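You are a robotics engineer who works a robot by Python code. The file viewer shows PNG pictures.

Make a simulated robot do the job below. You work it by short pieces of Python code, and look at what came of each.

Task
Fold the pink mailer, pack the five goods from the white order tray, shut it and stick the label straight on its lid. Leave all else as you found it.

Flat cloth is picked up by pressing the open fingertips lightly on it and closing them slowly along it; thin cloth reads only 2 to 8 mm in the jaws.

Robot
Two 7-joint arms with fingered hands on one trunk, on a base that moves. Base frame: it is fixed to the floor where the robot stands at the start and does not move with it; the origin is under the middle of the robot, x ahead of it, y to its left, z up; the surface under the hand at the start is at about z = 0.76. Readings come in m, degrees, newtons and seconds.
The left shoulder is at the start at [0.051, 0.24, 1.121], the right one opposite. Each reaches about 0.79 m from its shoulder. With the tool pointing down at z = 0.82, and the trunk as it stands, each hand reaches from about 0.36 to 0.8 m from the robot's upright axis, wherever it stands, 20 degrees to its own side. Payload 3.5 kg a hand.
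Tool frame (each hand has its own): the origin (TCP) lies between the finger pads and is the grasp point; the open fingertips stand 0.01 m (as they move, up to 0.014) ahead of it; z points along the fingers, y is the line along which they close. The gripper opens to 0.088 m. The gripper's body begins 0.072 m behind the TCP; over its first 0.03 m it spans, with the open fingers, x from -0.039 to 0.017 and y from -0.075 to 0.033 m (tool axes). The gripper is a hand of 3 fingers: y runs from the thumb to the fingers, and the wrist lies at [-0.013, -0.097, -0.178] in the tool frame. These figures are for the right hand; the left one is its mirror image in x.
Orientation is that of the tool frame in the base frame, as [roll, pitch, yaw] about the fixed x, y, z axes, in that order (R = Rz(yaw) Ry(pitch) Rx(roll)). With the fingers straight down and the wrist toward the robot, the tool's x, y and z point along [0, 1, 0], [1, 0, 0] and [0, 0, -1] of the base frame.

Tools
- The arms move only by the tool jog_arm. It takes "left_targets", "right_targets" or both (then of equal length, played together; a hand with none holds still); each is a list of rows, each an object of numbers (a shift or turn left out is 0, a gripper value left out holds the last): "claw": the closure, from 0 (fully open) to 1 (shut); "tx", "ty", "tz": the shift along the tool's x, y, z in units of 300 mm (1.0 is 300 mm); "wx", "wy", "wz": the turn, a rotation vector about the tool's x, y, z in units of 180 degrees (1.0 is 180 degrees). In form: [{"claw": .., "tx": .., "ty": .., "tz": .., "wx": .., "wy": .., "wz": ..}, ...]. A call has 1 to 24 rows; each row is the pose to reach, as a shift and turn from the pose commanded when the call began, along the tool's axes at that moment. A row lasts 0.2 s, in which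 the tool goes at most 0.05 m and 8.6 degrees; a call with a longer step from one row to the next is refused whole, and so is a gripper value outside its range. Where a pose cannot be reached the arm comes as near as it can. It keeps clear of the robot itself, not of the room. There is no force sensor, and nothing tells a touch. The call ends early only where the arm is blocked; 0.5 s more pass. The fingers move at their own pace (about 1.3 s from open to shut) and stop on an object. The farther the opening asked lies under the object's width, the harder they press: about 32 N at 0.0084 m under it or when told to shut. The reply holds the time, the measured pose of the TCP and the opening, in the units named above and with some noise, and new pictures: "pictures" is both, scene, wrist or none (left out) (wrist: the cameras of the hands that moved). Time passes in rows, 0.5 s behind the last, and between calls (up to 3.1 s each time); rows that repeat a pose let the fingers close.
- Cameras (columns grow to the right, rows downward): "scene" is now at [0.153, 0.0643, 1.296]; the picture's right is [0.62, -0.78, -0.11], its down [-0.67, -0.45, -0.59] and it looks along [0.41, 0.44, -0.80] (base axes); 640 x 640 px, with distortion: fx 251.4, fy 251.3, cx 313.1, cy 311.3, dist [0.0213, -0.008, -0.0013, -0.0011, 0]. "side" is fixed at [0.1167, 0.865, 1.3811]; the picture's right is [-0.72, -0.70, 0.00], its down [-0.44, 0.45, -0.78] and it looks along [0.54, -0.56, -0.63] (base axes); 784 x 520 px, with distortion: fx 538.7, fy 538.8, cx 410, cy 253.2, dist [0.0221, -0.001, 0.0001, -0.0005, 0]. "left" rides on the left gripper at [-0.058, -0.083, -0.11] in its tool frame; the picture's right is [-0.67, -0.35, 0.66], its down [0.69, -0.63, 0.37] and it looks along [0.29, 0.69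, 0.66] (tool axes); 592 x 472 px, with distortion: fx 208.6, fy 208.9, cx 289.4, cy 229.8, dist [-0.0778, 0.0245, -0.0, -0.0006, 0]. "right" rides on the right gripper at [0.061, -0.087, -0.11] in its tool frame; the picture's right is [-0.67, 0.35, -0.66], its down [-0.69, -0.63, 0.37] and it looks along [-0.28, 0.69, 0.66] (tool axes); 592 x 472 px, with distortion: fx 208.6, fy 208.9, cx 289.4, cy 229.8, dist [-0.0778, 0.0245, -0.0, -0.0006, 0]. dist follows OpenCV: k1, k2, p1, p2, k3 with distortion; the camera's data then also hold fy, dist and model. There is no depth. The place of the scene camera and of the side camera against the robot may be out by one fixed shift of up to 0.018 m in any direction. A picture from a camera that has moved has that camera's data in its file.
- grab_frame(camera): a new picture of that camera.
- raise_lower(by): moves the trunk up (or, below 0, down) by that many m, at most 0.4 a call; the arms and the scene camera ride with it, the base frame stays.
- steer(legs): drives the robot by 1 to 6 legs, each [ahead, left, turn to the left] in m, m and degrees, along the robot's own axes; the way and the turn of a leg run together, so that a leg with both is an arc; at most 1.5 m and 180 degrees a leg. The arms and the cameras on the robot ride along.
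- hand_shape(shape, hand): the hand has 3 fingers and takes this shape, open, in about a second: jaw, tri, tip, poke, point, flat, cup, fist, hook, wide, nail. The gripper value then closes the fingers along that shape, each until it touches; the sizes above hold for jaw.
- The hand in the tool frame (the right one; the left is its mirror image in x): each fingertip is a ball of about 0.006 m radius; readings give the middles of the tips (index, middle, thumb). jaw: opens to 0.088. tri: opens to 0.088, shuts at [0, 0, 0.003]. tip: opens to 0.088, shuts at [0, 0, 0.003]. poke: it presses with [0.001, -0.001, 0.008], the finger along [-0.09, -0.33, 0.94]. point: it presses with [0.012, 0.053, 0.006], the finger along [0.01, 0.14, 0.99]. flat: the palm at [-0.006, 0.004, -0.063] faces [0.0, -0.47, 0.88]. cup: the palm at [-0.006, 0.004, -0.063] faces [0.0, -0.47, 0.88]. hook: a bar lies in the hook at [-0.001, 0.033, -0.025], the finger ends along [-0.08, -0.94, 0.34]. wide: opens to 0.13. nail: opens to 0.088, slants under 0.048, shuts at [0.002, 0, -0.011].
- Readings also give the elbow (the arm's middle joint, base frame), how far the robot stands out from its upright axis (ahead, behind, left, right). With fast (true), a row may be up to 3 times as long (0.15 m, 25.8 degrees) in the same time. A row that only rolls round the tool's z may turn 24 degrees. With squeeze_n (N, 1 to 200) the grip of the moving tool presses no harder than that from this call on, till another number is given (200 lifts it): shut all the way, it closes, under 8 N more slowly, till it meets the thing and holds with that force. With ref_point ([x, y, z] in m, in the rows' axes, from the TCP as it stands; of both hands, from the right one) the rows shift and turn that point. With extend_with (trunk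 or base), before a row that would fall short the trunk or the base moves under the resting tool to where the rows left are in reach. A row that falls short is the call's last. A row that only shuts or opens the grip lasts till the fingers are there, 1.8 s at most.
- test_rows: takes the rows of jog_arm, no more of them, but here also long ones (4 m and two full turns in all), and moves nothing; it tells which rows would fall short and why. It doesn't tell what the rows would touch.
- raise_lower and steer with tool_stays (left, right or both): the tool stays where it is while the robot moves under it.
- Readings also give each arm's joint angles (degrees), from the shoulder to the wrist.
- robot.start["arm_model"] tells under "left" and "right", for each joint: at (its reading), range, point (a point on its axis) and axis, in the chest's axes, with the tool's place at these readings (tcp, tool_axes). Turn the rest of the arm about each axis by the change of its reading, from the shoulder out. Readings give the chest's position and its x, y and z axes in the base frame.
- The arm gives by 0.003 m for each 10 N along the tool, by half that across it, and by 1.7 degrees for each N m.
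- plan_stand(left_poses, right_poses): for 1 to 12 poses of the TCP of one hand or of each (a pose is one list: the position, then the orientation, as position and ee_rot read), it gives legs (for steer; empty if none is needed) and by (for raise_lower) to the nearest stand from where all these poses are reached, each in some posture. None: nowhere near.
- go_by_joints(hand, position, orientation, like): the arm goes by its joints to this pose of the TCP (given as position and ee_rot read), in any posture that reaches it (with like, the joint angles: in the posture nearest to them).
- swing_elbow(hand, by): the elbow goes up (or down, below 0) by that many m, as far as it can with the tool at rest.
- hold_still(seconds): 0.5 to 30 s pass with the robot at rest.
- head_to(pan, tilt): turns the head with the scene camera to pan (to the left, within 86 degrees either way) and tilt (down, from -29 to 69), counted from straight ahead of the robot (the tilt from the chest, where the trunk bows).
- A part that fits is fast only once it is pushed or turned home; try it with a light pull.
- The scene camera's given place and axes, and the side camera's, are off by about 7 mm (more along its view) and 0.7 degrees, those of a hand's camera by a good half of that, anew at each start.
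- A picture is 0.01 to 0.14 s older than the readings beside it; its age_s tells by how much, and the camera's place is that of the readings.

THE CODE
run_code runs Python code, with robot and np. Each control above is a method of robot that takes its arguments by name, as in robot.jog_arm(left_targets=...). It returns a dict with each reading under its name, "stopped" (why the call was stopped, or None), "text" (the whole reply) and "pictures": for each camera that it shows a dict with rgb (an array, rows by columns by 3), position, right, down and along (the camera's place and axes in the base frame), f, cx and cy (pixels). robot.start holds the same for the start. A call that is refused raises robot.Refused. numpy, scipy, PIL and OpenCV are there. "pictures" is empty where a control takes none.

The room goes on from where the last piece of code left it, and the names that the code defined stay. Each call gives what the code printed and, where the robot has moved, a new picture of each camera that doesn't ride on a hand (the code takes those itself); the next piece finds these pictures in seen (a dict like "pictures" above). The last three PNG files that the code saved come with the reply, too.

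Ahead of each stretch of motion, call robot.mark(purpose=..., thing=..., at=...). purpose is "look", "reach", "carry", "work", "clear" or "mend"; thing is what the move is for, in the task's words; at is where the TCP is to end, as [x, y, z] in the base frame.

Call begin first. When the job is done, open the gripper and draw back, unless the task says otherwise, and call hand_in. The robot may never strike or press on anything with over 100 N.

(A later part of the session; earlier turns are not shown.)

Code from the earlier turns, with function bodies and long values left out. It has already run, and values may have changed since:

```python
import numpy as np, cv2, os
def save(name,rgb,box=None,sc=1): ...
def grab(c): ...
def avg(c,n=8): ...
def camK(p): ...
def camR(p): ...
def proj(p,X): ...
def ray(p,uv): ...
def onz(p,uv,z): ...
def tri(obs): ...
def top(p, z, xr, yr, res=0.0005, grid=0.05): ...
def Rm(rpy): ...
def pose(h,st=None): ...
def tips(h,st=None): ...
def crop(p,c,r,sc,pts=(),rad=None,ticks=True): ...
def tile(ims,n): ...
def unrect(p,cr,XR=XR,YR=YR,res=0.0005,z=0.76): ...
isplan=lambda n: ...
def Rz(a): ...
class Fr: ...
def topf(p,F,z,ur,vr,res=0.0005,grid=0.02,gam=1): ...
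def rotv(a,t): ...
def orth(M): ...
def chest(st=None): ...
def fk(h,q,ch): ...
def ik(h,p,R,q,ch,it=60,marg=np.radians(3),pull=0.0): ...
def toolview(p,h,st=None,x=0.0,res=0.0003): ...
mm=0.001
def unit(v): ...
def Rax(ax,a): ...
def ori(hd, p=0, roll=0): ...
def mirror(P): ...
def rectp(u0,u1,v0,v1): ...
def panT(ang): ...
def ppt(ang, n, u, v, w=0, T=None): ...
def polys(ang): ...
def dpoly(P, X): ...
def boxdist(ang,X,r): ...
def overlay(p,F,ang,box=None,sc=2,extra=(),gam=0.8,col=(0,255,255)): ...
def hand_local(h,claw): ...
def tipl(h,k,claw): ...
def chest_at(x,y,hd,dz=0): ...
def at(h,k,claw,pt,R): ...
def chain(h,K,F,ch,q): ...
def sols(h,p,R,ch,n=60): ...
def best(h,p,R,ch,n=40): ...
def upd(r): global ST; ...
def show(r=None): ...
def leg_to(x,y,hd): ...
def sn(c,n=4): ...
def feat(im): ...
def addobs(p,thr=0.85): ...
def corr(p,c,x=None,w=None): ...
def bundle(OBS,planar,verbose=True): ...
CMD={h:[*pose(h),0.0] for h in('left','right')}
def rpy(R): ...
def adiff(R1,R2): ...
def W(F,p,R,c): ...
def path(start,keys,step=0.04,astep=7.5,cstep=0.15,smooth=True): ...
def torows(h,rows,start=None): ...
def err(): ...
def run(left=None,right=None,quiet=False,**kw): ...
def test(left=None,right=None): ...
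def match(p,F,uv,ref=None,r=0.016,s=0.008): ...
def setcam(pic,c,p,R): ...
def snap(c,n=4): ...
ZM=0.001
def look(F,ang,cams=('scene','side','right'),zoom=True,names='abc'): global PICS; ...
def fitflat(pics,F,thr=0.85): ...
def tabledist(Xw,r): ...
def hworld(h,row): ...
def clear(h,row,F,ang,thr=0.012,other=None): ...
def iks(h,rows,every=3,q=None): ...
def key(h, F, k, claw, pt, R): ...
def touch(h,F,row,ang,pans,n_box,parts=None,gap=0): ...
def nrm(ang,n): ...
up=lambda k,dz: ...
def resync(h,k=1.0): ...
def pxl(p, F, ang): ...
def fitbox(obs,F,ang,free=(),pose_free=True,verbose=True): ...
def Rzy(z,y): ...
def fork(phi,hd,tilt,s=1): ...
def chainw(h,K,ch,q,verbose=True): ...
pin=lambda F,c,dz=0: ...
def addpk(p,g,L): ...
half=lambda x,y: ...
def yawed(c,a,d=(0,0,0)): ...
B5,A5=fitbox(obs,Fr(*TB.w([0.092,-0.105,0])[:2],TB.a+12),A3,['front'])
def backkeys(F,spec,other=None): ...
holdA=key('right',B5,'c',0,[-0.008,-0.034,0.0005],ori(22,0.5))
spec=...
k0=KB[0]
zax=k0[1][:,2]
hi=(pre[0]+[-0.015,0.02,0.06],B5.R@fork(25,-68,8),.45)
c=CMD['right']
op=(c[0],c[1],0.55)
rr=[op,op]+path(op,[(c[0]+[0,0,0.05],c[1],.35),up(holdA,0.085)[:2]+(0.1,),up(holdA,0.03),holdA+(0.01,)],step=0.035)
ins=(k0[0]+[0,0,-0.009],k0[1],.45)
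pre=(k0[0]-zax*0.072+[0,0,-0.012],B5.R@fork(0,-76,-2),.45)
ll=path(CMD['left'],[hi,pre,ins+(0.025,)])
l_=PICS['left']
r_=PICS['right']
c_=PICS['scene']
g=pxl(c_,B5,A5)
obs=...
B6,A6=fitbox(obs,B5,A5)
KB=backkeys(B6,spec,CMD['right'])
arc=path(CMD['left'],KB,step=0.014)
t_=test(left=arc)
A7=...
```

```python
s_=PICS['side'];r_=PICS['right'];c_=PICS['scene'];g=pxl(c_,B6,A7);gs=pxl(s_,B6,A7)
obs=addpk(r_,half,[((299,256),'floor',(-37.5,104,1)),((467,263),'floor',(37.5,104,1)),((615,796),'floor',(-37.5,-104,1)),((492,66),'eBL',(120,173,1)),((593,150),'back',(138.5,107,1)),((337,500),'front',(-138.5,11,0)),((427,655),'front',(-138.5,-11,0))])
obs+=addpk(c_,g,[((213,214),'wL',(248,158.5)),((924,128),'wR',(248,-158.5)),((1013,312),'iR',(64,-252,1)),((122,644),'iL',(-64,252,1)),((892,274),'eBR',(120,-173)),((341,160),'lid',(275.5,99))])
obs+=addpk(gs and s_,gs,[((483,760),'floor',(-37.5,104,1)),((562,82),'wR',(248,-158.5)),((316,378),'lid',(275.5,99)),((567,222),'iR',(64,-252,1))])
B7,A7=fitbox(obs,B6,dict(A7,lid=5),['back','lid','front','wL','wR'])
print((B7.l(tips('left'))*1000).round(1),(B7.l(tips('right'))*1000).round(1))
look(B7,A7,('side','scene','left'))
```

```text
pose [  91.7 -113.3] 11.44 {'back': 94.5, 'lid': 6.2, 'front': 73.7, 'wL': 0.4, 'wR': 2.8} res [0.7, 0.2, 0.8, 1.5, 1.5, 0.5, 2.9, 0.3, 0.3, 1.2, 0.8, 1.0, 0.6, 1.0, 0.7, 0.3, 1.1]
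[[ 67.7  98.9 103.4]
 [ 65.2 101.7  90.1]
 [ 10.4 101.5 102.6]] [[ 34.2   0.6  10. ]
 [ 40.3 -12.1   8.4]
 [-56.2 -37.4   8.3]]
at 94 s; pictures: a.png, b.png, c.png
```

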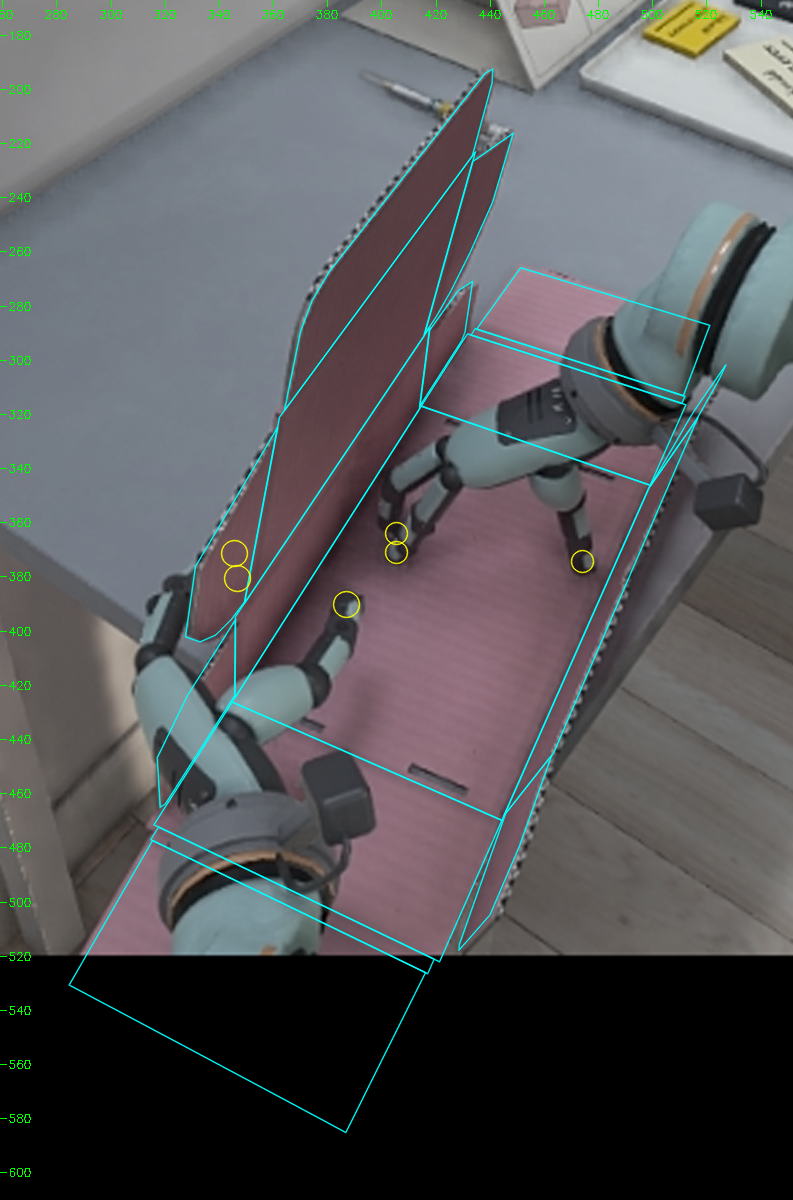

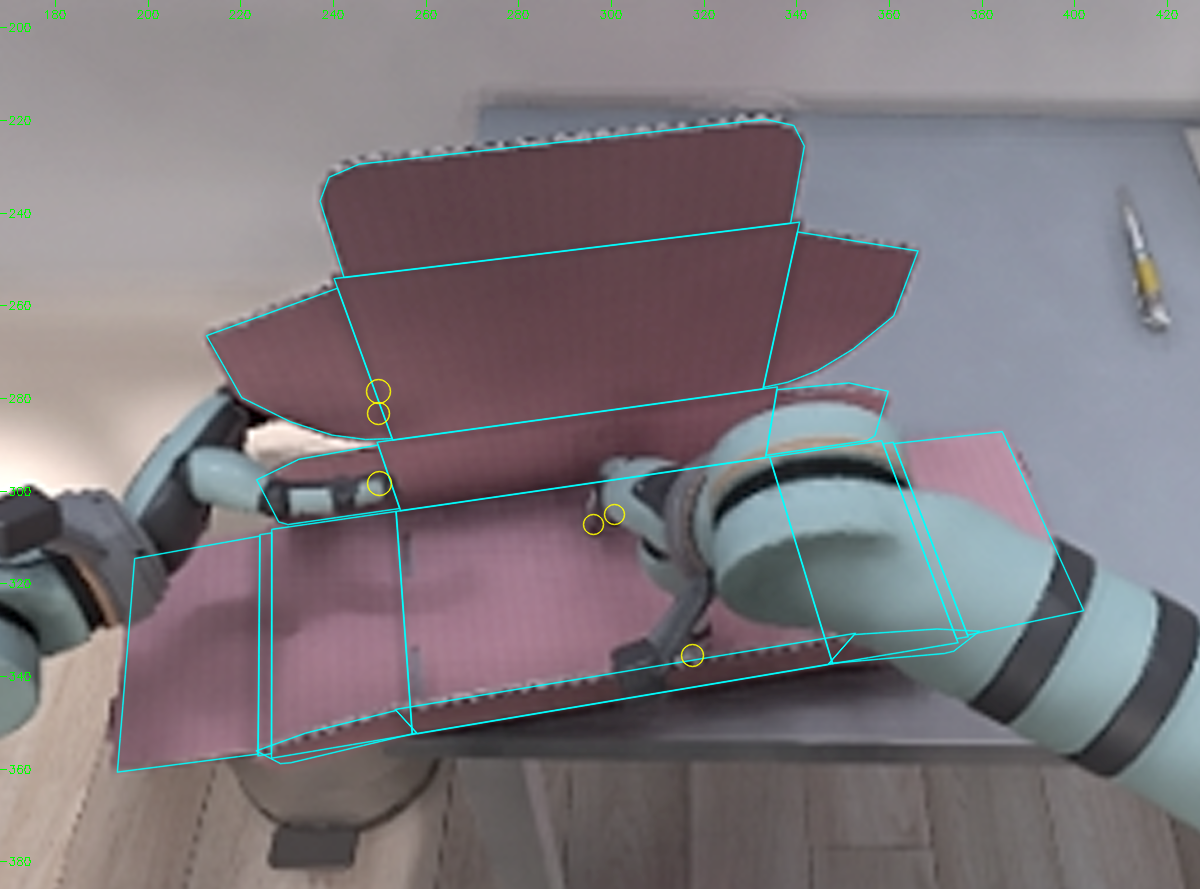

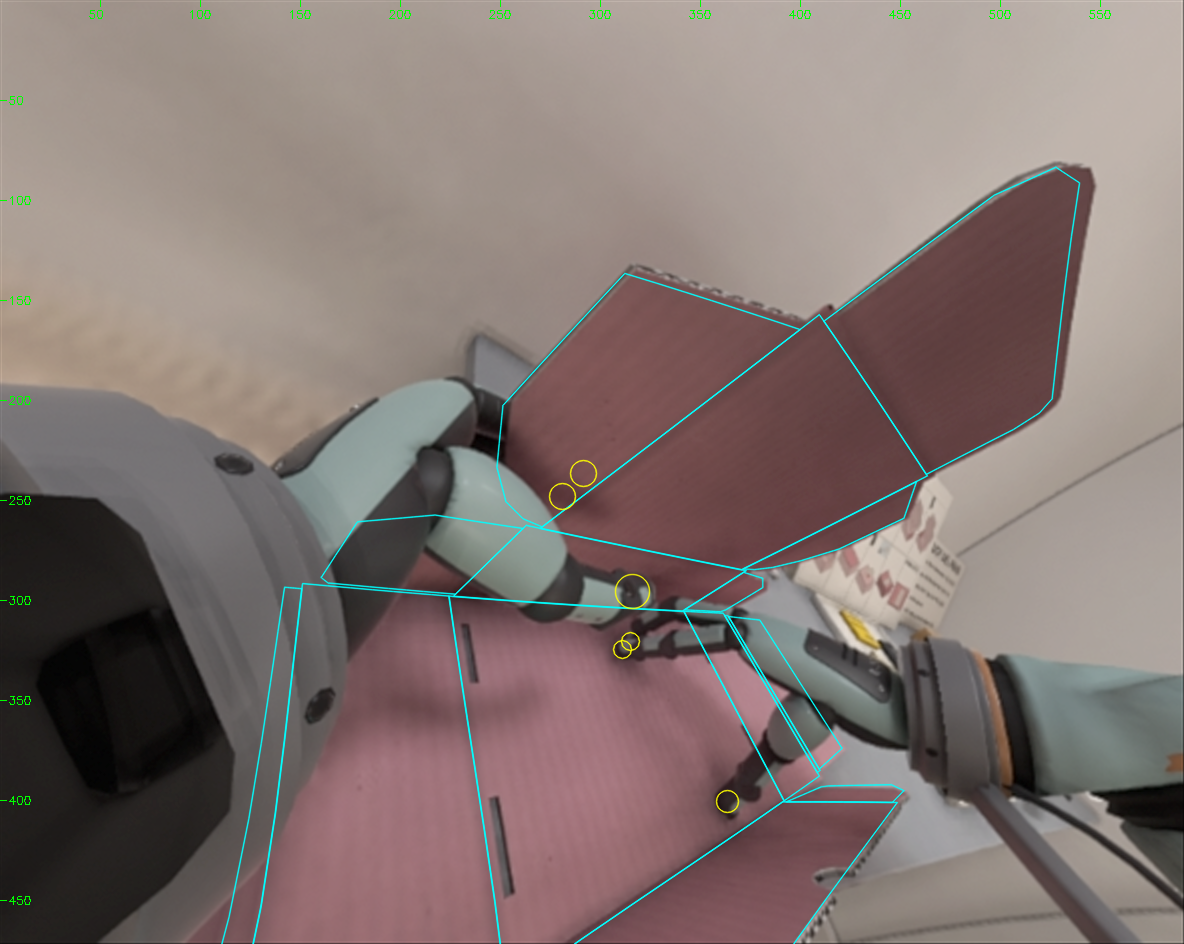

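```python
def lidpose(F,th,ld,phi,beta,cl,press=0,u_=166,v_=98,k='f'):
    a=dict(A7,back=th,lid=ld);T=panT(a);rad=T['lid'][0]@np.array([1,0,0.])
    z=np.array([0,-np.cos(np.radians(beta)),0])-rad*np.sin(np.radians(beta))
    R=Rzy(z,[np.sin(np.radians(phi)),0,-np.cos(np.radians(phi))])
    pt=ppt(a,'lid',u_,v_,-7 if k=='f' else 0)
    d=unit(pt*[1,0,1]-[0.0705,0,ZM])
    return key('left',F,k,cl,pt-d*press*mm,R),a
holdS=key('right',B7,'c',.25,[-0.022,-0.207,0.003],ori(75,0.5))
P1k=[]
for th,phi,cl in[(100,95,.7),(107,103,.9),(107,103,1)]:
    k,a=lidpose(B7,th,6,phi,8,cl);P1k.append(k);print(th,clear('left',k,B7,a,0.01),'| R:',clear('right',(pose('right')+(0,)),B7,a,0.015))
P2k=[]
for th,phi,b in[(107,103,8),(118,108,10),(130,113,12),(141,117,14)]:
    k,a=lidpose(B7,th,5,phi,b,1,2,k='c');P2k.append(k);print(th,clear('left',k,B7,a,0.015),'| R:',clear('right',up(holdS,.005),B7,a,0.02))
print((P2k[0][0]-P1k[-1][0])*1000)
c=CMD['right'];a107=dict(A7,back=107,lid=6)
rr=path(c,[up(c,0.018)+(0.012,),key('right',B7,'c',.45,np.array([-22,-70,32])*mm,ori(24,0)),key('right',B7,'c',.4,np.array([-24,-150,38])*mm,ori(42,0)),up(holdS,0.025),holdS+(0.01,)],step=0.035)
print([clear('right',k,B7,a107,0.012) for k in rr[1:-2]])
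l1=path(CMD['left'],P1k,step=0.008);l2=path(P2k[0],P2k[1:],step=0.009)
test(left=l1+l2);test(right=rr);iks('left',l1+l2)
```

```text
100 idx/lid 1, mid/lid -1, idx/wL 1, mid/wL -1, palm/wL 3 | R: idx/floor 2, mid/floor 1, thb/floor -0, thb/front 8, mid/back 12, idx/table 4, mid/table 3, thb/table 2
107 idx/lid 1, mid/lid -1, thb/lid 7, idx/wL 1, mid/wL -1, palm/wL 7, thb/wL 7 | R: idx/floor 2, mid/floor 1, thb/floor -0, thb/front 8, mid/back 6, mid/lid 11, idx/table 4, mid/table 3, thb/table 2
107 idx/lid 1, mid/lid -1, thb/lid -2, idx/wL 1, mid/wL -1, palm/wL 9, thb/wL -1 | R: idx/floor 2, mid/floor 1, thb/floor -0, thb/front 8, mid/back 6, mid/lid 11, idx/table 4, mid/table 3, thb/table 2
107 mid/back 10, idx/lid 0, mid/lid -2, thb/lid -1, mid/eBL 14, idx/wL 0, mid/wL -2, palm/wL 11, thb/wL -0 | R: idx/sR 0, mid/sR -1, idx/tR 6, mid/tR 3, idx/iR 11, mid/iR 8, thb/iR 0, idx/table 2, mid/table 1, thb/table 2
118 mid/back 10, idx/lid 1, mid/lid -3, thb/lid -1, mid/eBL 12, idx/wL 1, mid/wL -3, palm/wL 9, thb/wL -1 | R: idx/sR 0, mid/sR -1, idx/tR 6, mid/tR 3, idx/iR 11, mid/iR 8, thb/iR 0, idx/table 2, mid/table 1, thb/table 2
130 mid/back 9, idx/lid 1, mid/lid -4, thb/lid -1, mid/eBL 11, idx/wL 1, mid/wL -4, palm/wL 8, thb/wL -1, wrist/iL 8 | R: palm/wR 18, idx/sR 0, mid/sR -1, idx/tR 6, mid/tR 3, idx/iR 11, mid/iR 8, thb/iR 0, idx/table 2, mid/table 1, thb/table 2
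141 mid/back 8, idx/lid 1, mid/lid -5, thb/lid -2, mid/eBL 10, flange/eFL 11, idx/wL 2, mid/wL -5, palm/wL 6, thb/wL -1, flange/tL 15, flange/iL 4, wrist/iL 4 | R: mid/eBR 16, idx/wR 13, palm/wR 14, idx/sR 0, mid/sR -1, idx/tR 6, mid/tR 3, idx/iR 11, mid/iR 8, thb/iR 0, idx/table 2, mid/table 1, thb/table 2
[ 1.03137328  0.65904948 -3.92860905]
['thb/front 11, mid/back 4, mid/lid 5', 'mid/back 9, mid/lid 8', '', '', '', '', '', '', '', '', '']
every row is in reach
left fingertips at the last pose, as now bent (base frame): [[0.412, 0.596, 0.838], [0.416, 0.602, 0.826], [0.368, 0.577, 0.807]]
every row is in reach
right fingertips at the last pose, as now bent (base frame): [[0.462, 0.344, 0.764], [0.476, 0.346, 0.763], [0.471, 0.247, 0.764]]
  ik 0 0.0 [25, 49, -37, 101, 42, 3, 88]
  ik 3 0.1 [24, 46, -37, 98, 34, 12, 80]
  ik 6 0.0 [18, 41, -33, 99, 28, 15, 72]
  ik 9 0.0 [13, 36, -31, 98, 22, 20, 63]
  ik 10 0.0 [12, 35, -31, 97, 20, 23, 61]
at 94 s; pictures: scene, side
```

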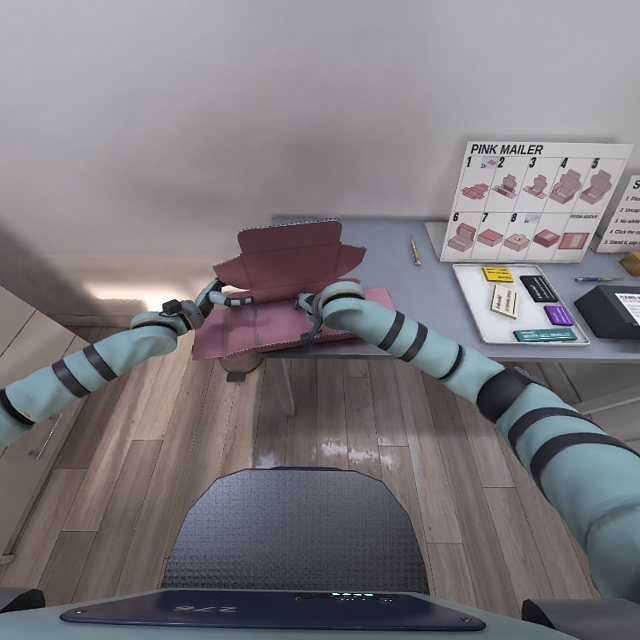

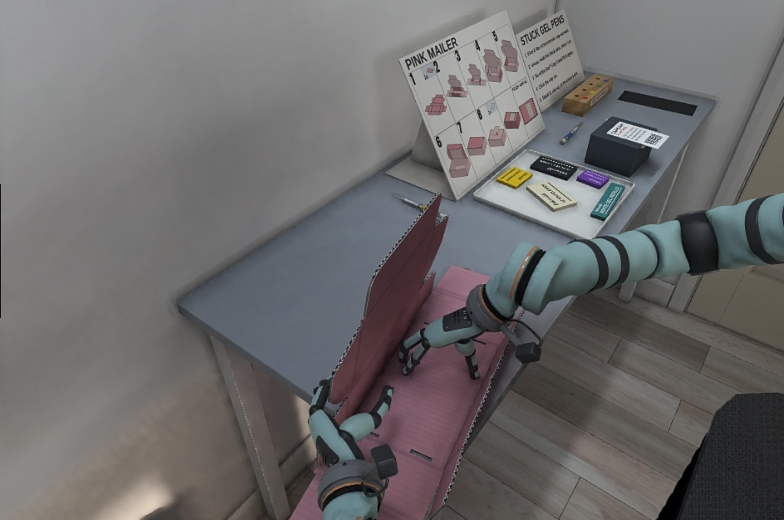

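```python
l1=path(CMD['left'],P1k,step=0.008)+[P1k[-1],P2k[0]]
run(left=l1,squeeze_n=16);print((B7.l(tips('left'))*1000).round(1),(B7.l(tips('right'))*1000).round(1))
robot.mark(purpose='reach',thing='pink mailer: hold the side panel',at=holdS[0].tolist())
run(right=rr)
A8=dict(A7,back=107,lid=4)
look(B7,A8,('side','scene','left'))
```

```text
t 95.3 rows 6
left meas-cmd mm [-0.   1.6  2.3] deg [-0.2 -0.3 -0. ] w 0.0146 q [24, 46, -37, 97, 34, 13, 80]
right meas-cmd mm [0.9 5.  8.4] deg [ 0.7 -1.1  0.4] w 0.0812 q [50, 26, -50, 98, 49, -79, 57]
[[ 49.4  99.8  99.4]
 [ 54.9 103.5  87.2]
 [ 39.3 104.6  94.8]] [[ 34.5   1.2   9.8]
 [ 39.9 -13.1   9.3]
 [-54.6 -36.    9. ]]
t 98.6 rows 14
left meas-cmd mm [-0.5  1.4  2.3] deg [-0.1 -0.4 -0. ] w 0.0087 q [24, 46, -37, 97, 34, 13, 80]
right meas-cmd mm [-1.  5.  6.] deg [ 0.2 -0.3  0.2] w 0.0642 q [51, 46, -40, 77, 116, -81, -40]
at 99 s; pictures: scene, side, a.png, b.png, c.png
```

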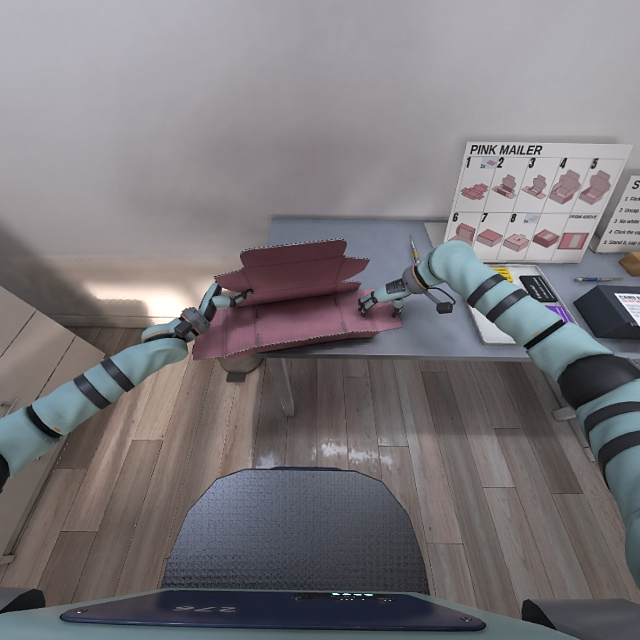

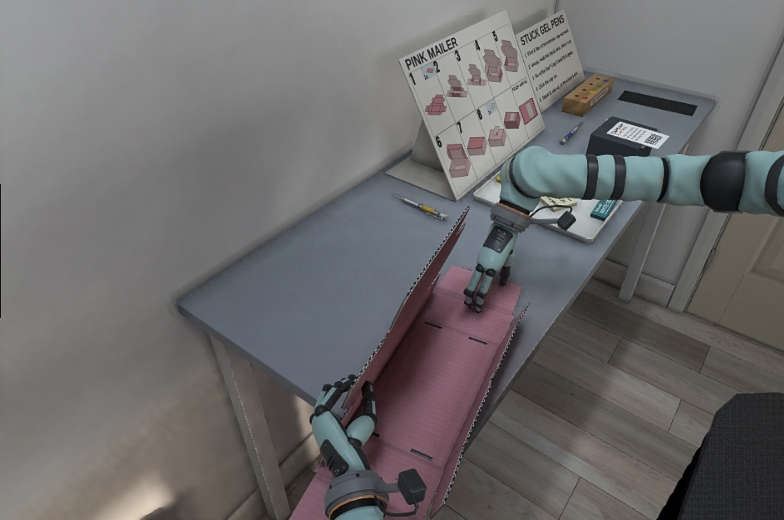

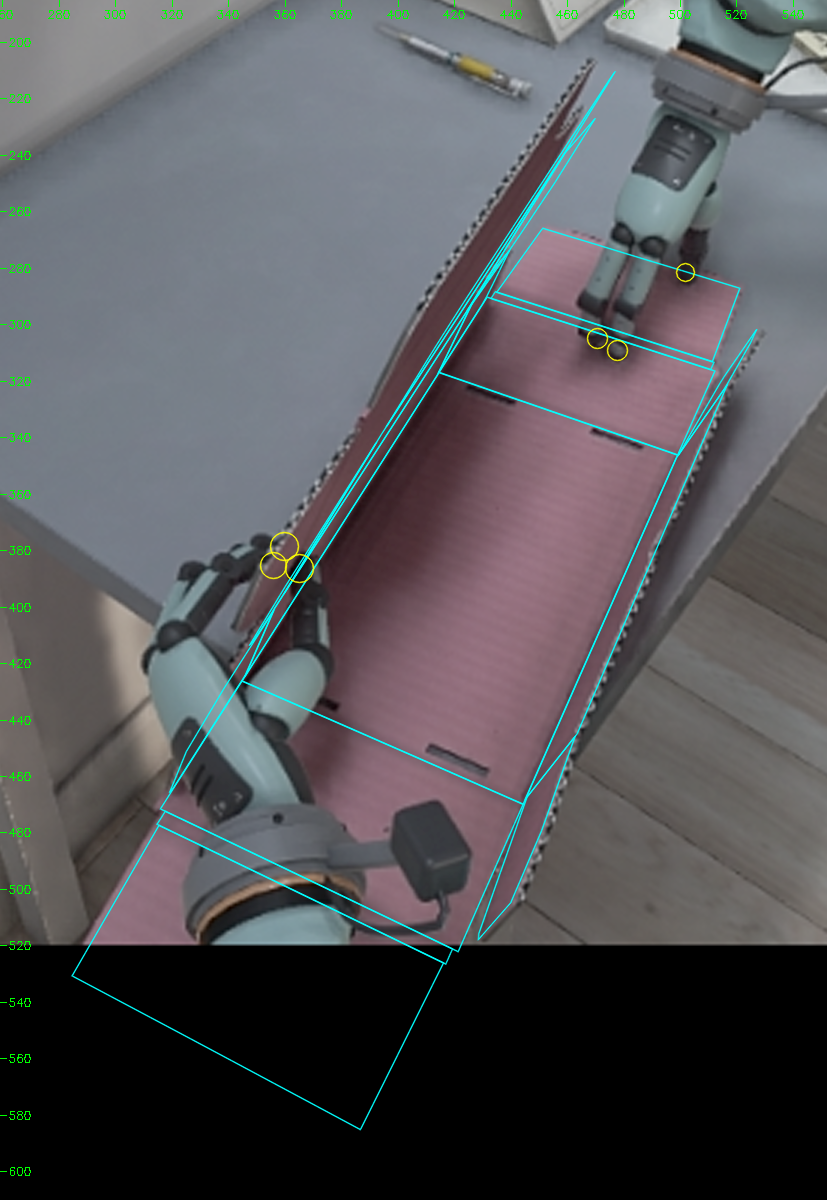

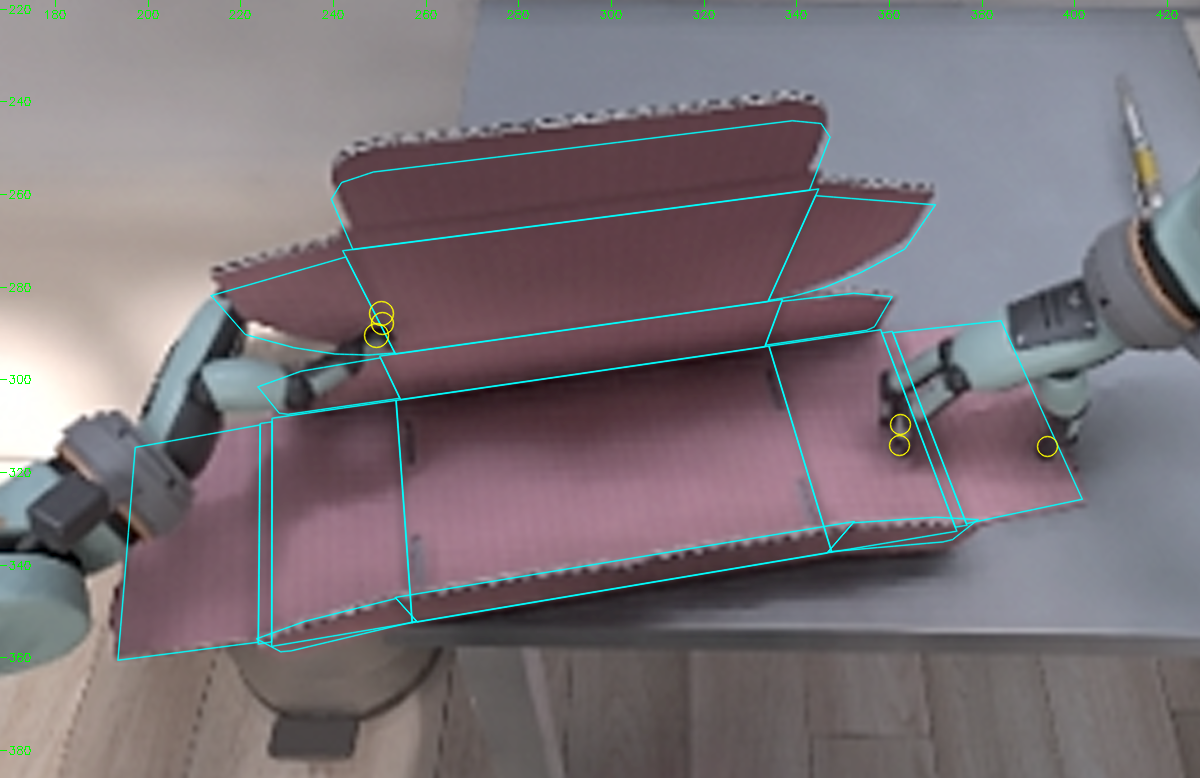

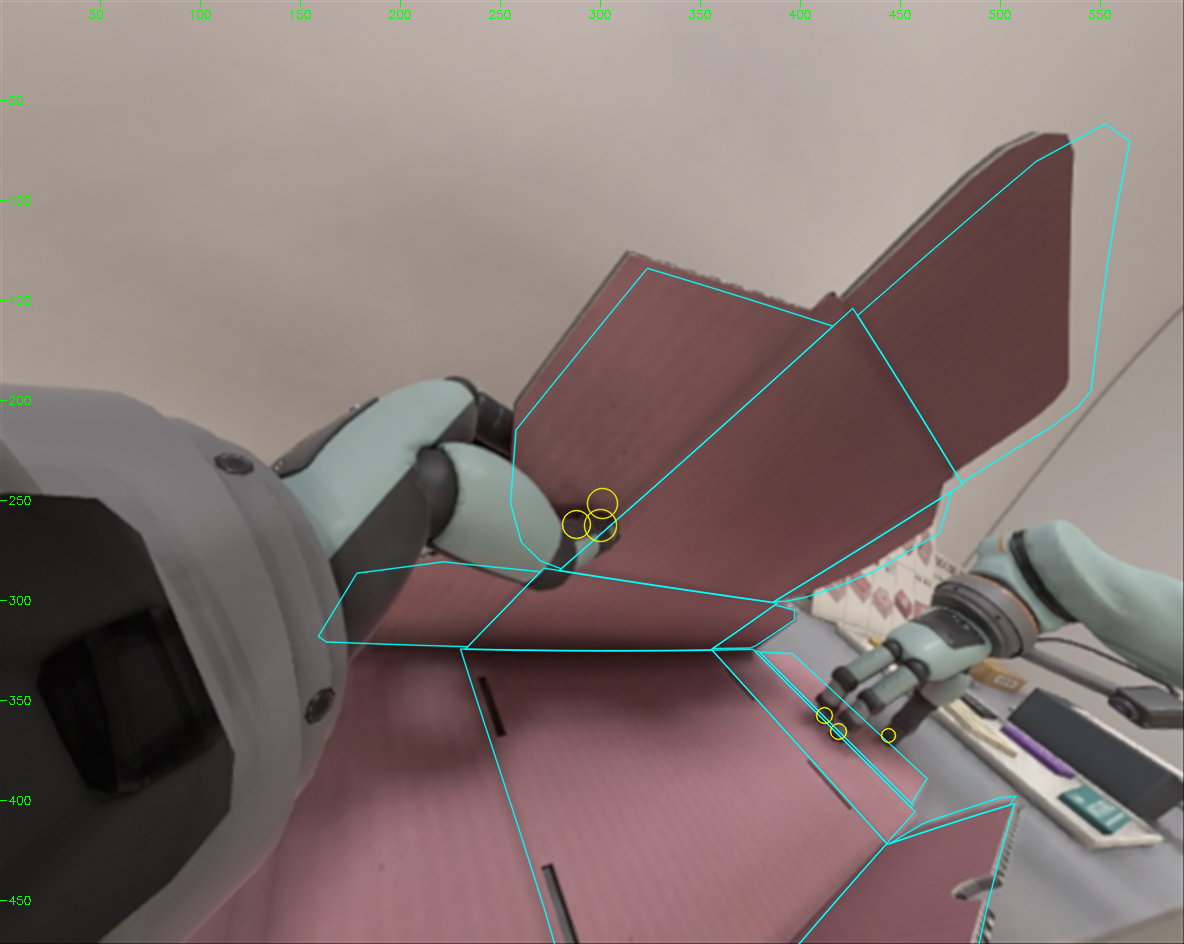

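```python
P2k=[lidpose(B7,th,3,phi,b,1,3,k='c')[0] for th,phi,b in[(118,110,10),(130,114,13),(142,117,16)]]
l2=path(CMD['left'],P2k,step=0.009)
robot.mark(purpose='work',thing='pink mailer: back wall',at=P2k[-1][0].tolist())
run(left=l2);print((B7.l(tips('left'))*1000).round(1))
A8=dict(A7,back=140,lid=2)
look(B7,A8,('side','scene','right'))
```

```text
t 100.4 rows 7
left meas-cmd mm [ 1.  -0.3  5.2] deg [-0.3 -0.7  0.1] w 0.008 q [10, 34, -29, 99, 21, 20, 58]
right meas-cmd mm [-1.3  3.8  7.7] deg [ 0.3 -0.2  0.2] w 0.0647 q [51, 46, -40, 77, 116, -81, -40]
[[  0.9  97.4  71.2]
 [ 13.5 100.4  62.7]
 [ -5.6  99.8  62.2]]
at 100 s; pictures: scene, side, a.png, b.png, c.png
```

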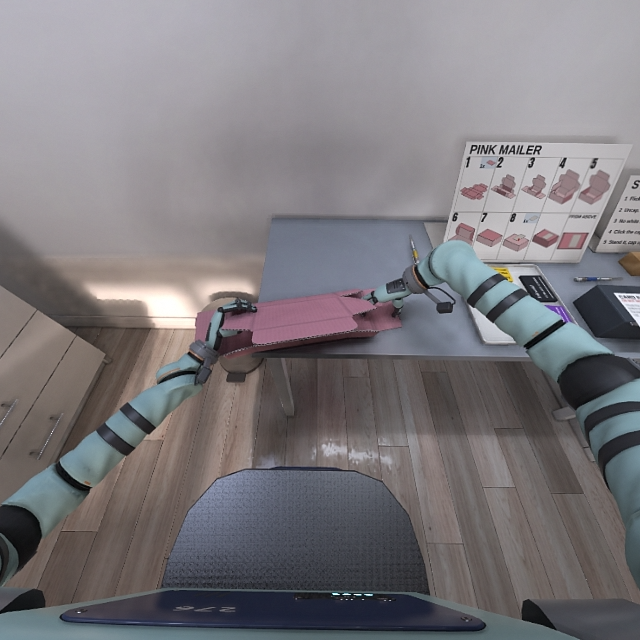

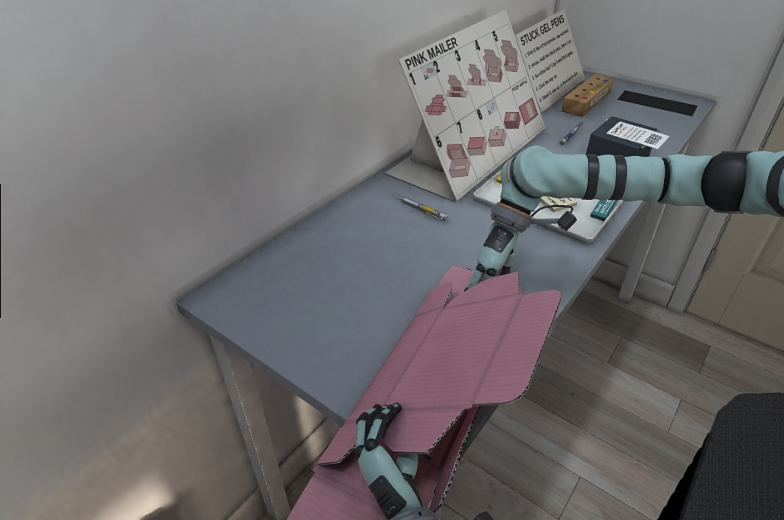

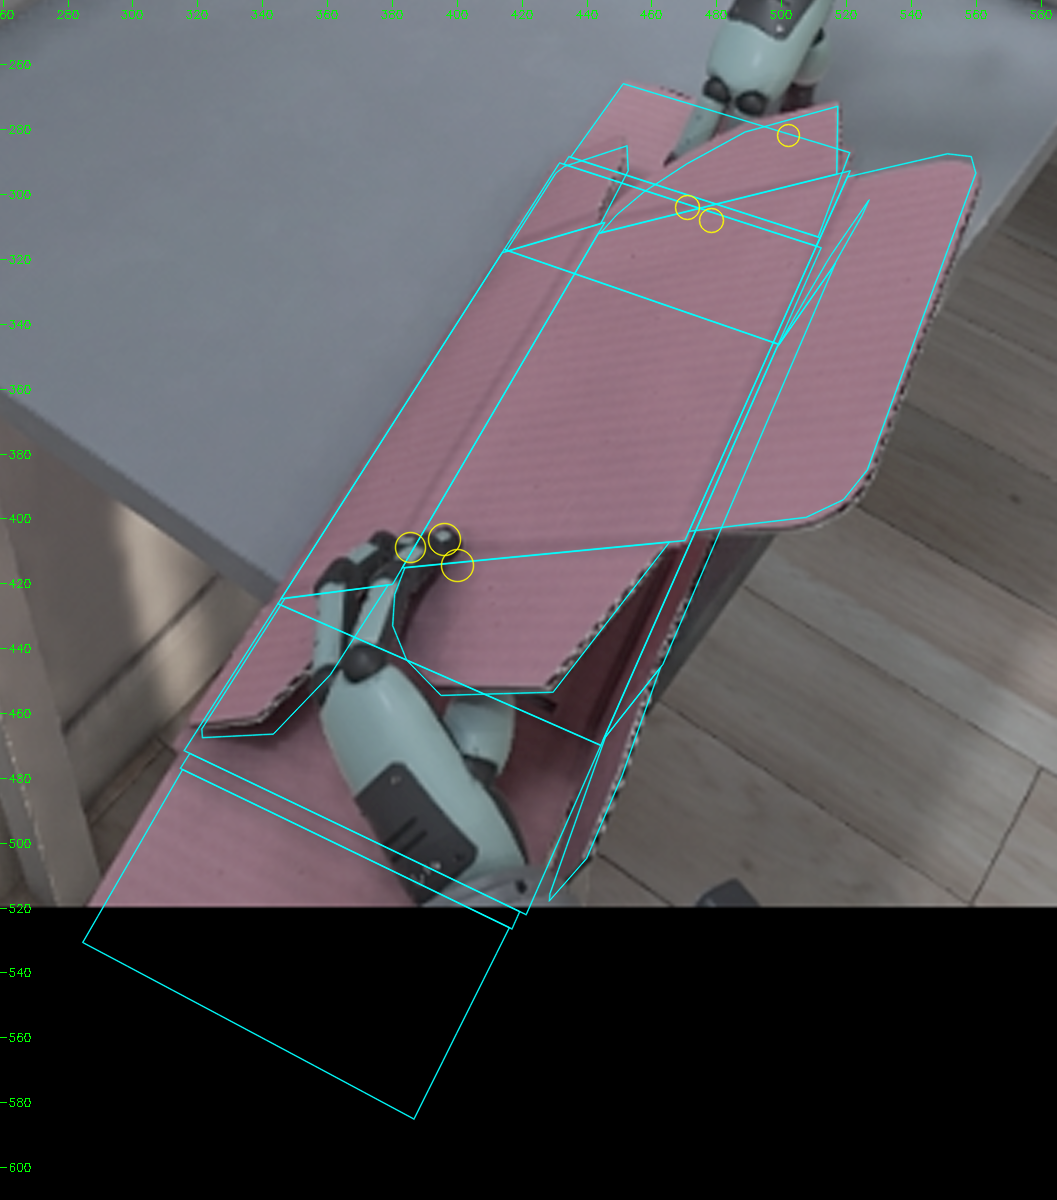

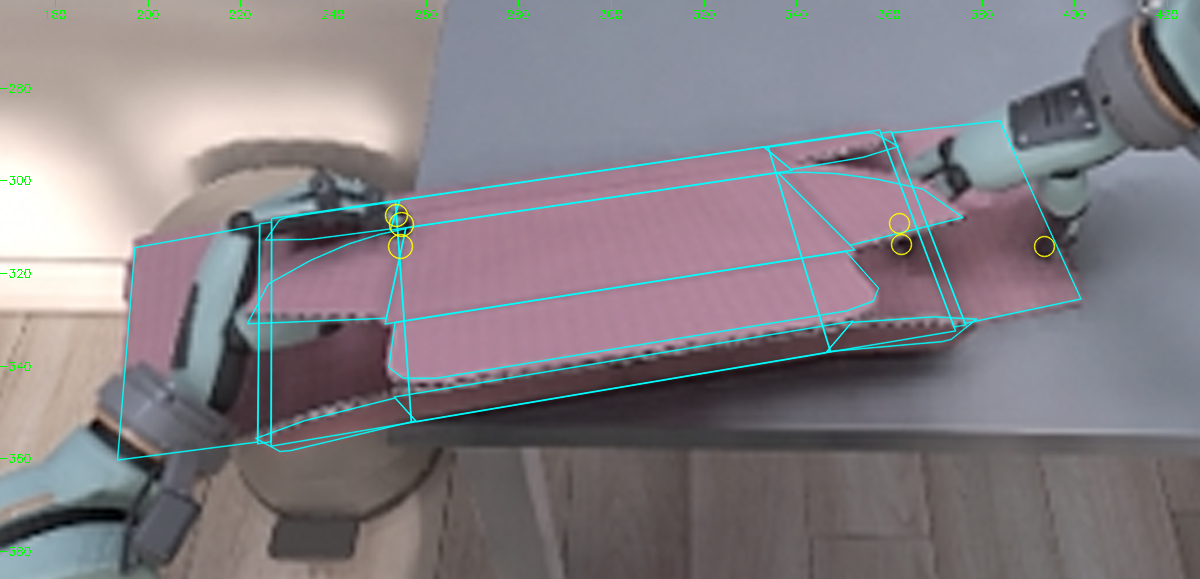

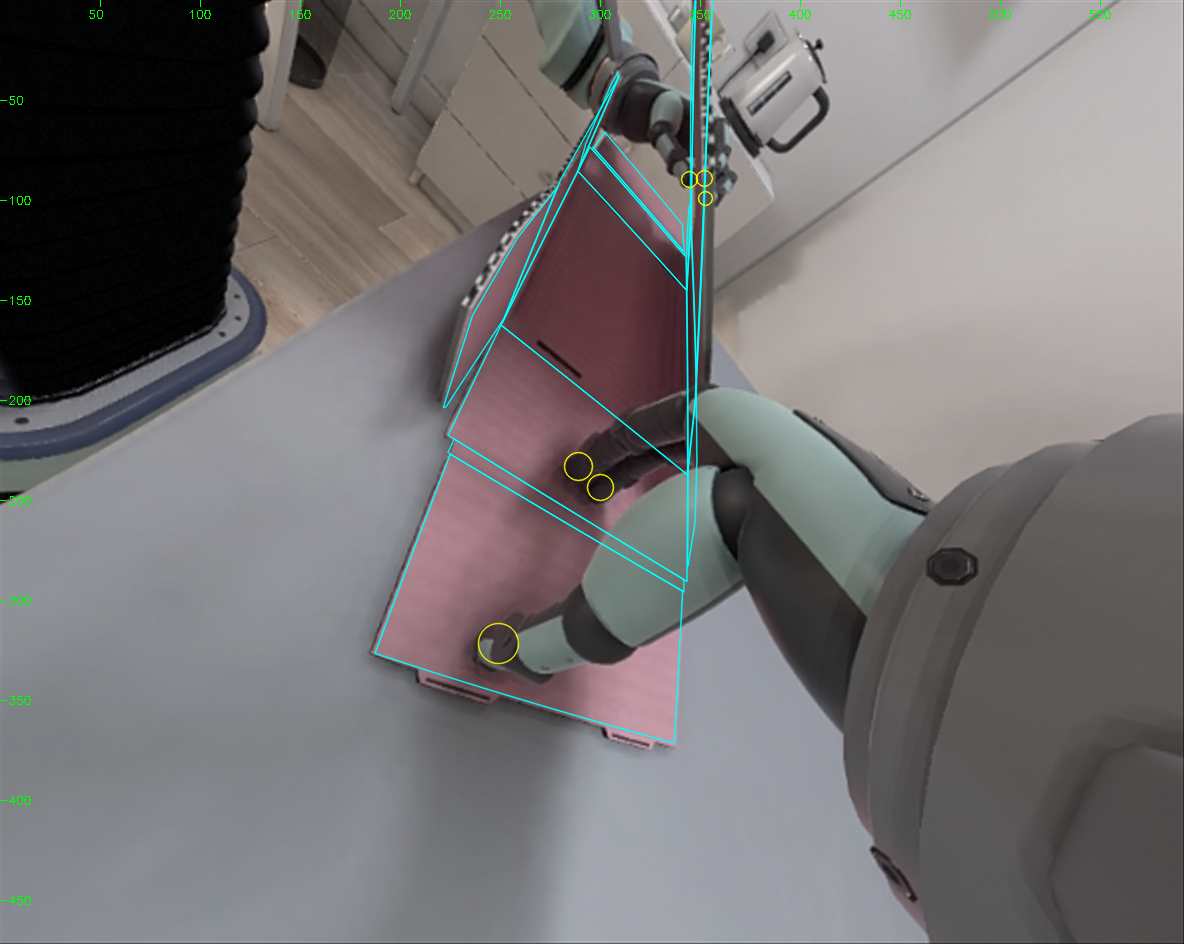

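```python
Rk=[lidpose(B7,th,ld,phi,b,cl,pr,k='c')[0] for th,ld,phi,b,cl,pr in[(128,3,113,13,1,3),(110,3,104,9,1,3),(92,2,92,7,1,3),(76,1,80,6,1,2)]]
kf=lidpose(B7,72,0,78,6,.45,0,k='c')[0]
out=(kf[0]-kf[1][:,2]*0.068,kf[1],.3)
rows=path(CMD['left'],Rk,step=0.016)+[kf,kf]+path(kf,[out],step=0.025)
a=dict(A7,back=70,lid=-2);print([clear('left',k,B7,a,0.008) for k in rows[-5:]])
t_=test(left=rows)
if 'every row' in t_['text']:
    robot.mark(purpose='clear',thing='pink mailer: back wall',at=out[0].tolist())
    run(left=rows);print((B7.l(tips('left'))*1000).round(1))
    A8=dict(A7,back=70,lid=0,front=72)
    look(B7,A8,('side','scene','right'))
```

```text
['palm/wL 6', 'palm/wL 6', '', '', '']
every row is in reach
left fingertips at the last pose, as now bent (base frame): [[0.478, 0.687, 0.864], [0.482, 0.689, 0.849], [0.468, 0.688, 0.862]]
t 104.0 rows 12
left meas-cmd mm [-0.1  1.7  0.6] deg [-0.  -0.3  0. ] w 0.0586 q [52, 68, -71, 88, 44, 23, 112]
right meas-cmd mm [0.2 4.4 6.2] deg [-0.3 -0.   0.1] w 0.0664 q [51, 46, -41, 78, 116, -81, -39]
[[139.7 165.1  97.8]
 [137.1 166.4  83.3]
 [ 66.6 167.4 107.2]]
at 104 s; pictures: scene, side, a.png, b.png, c.png
```

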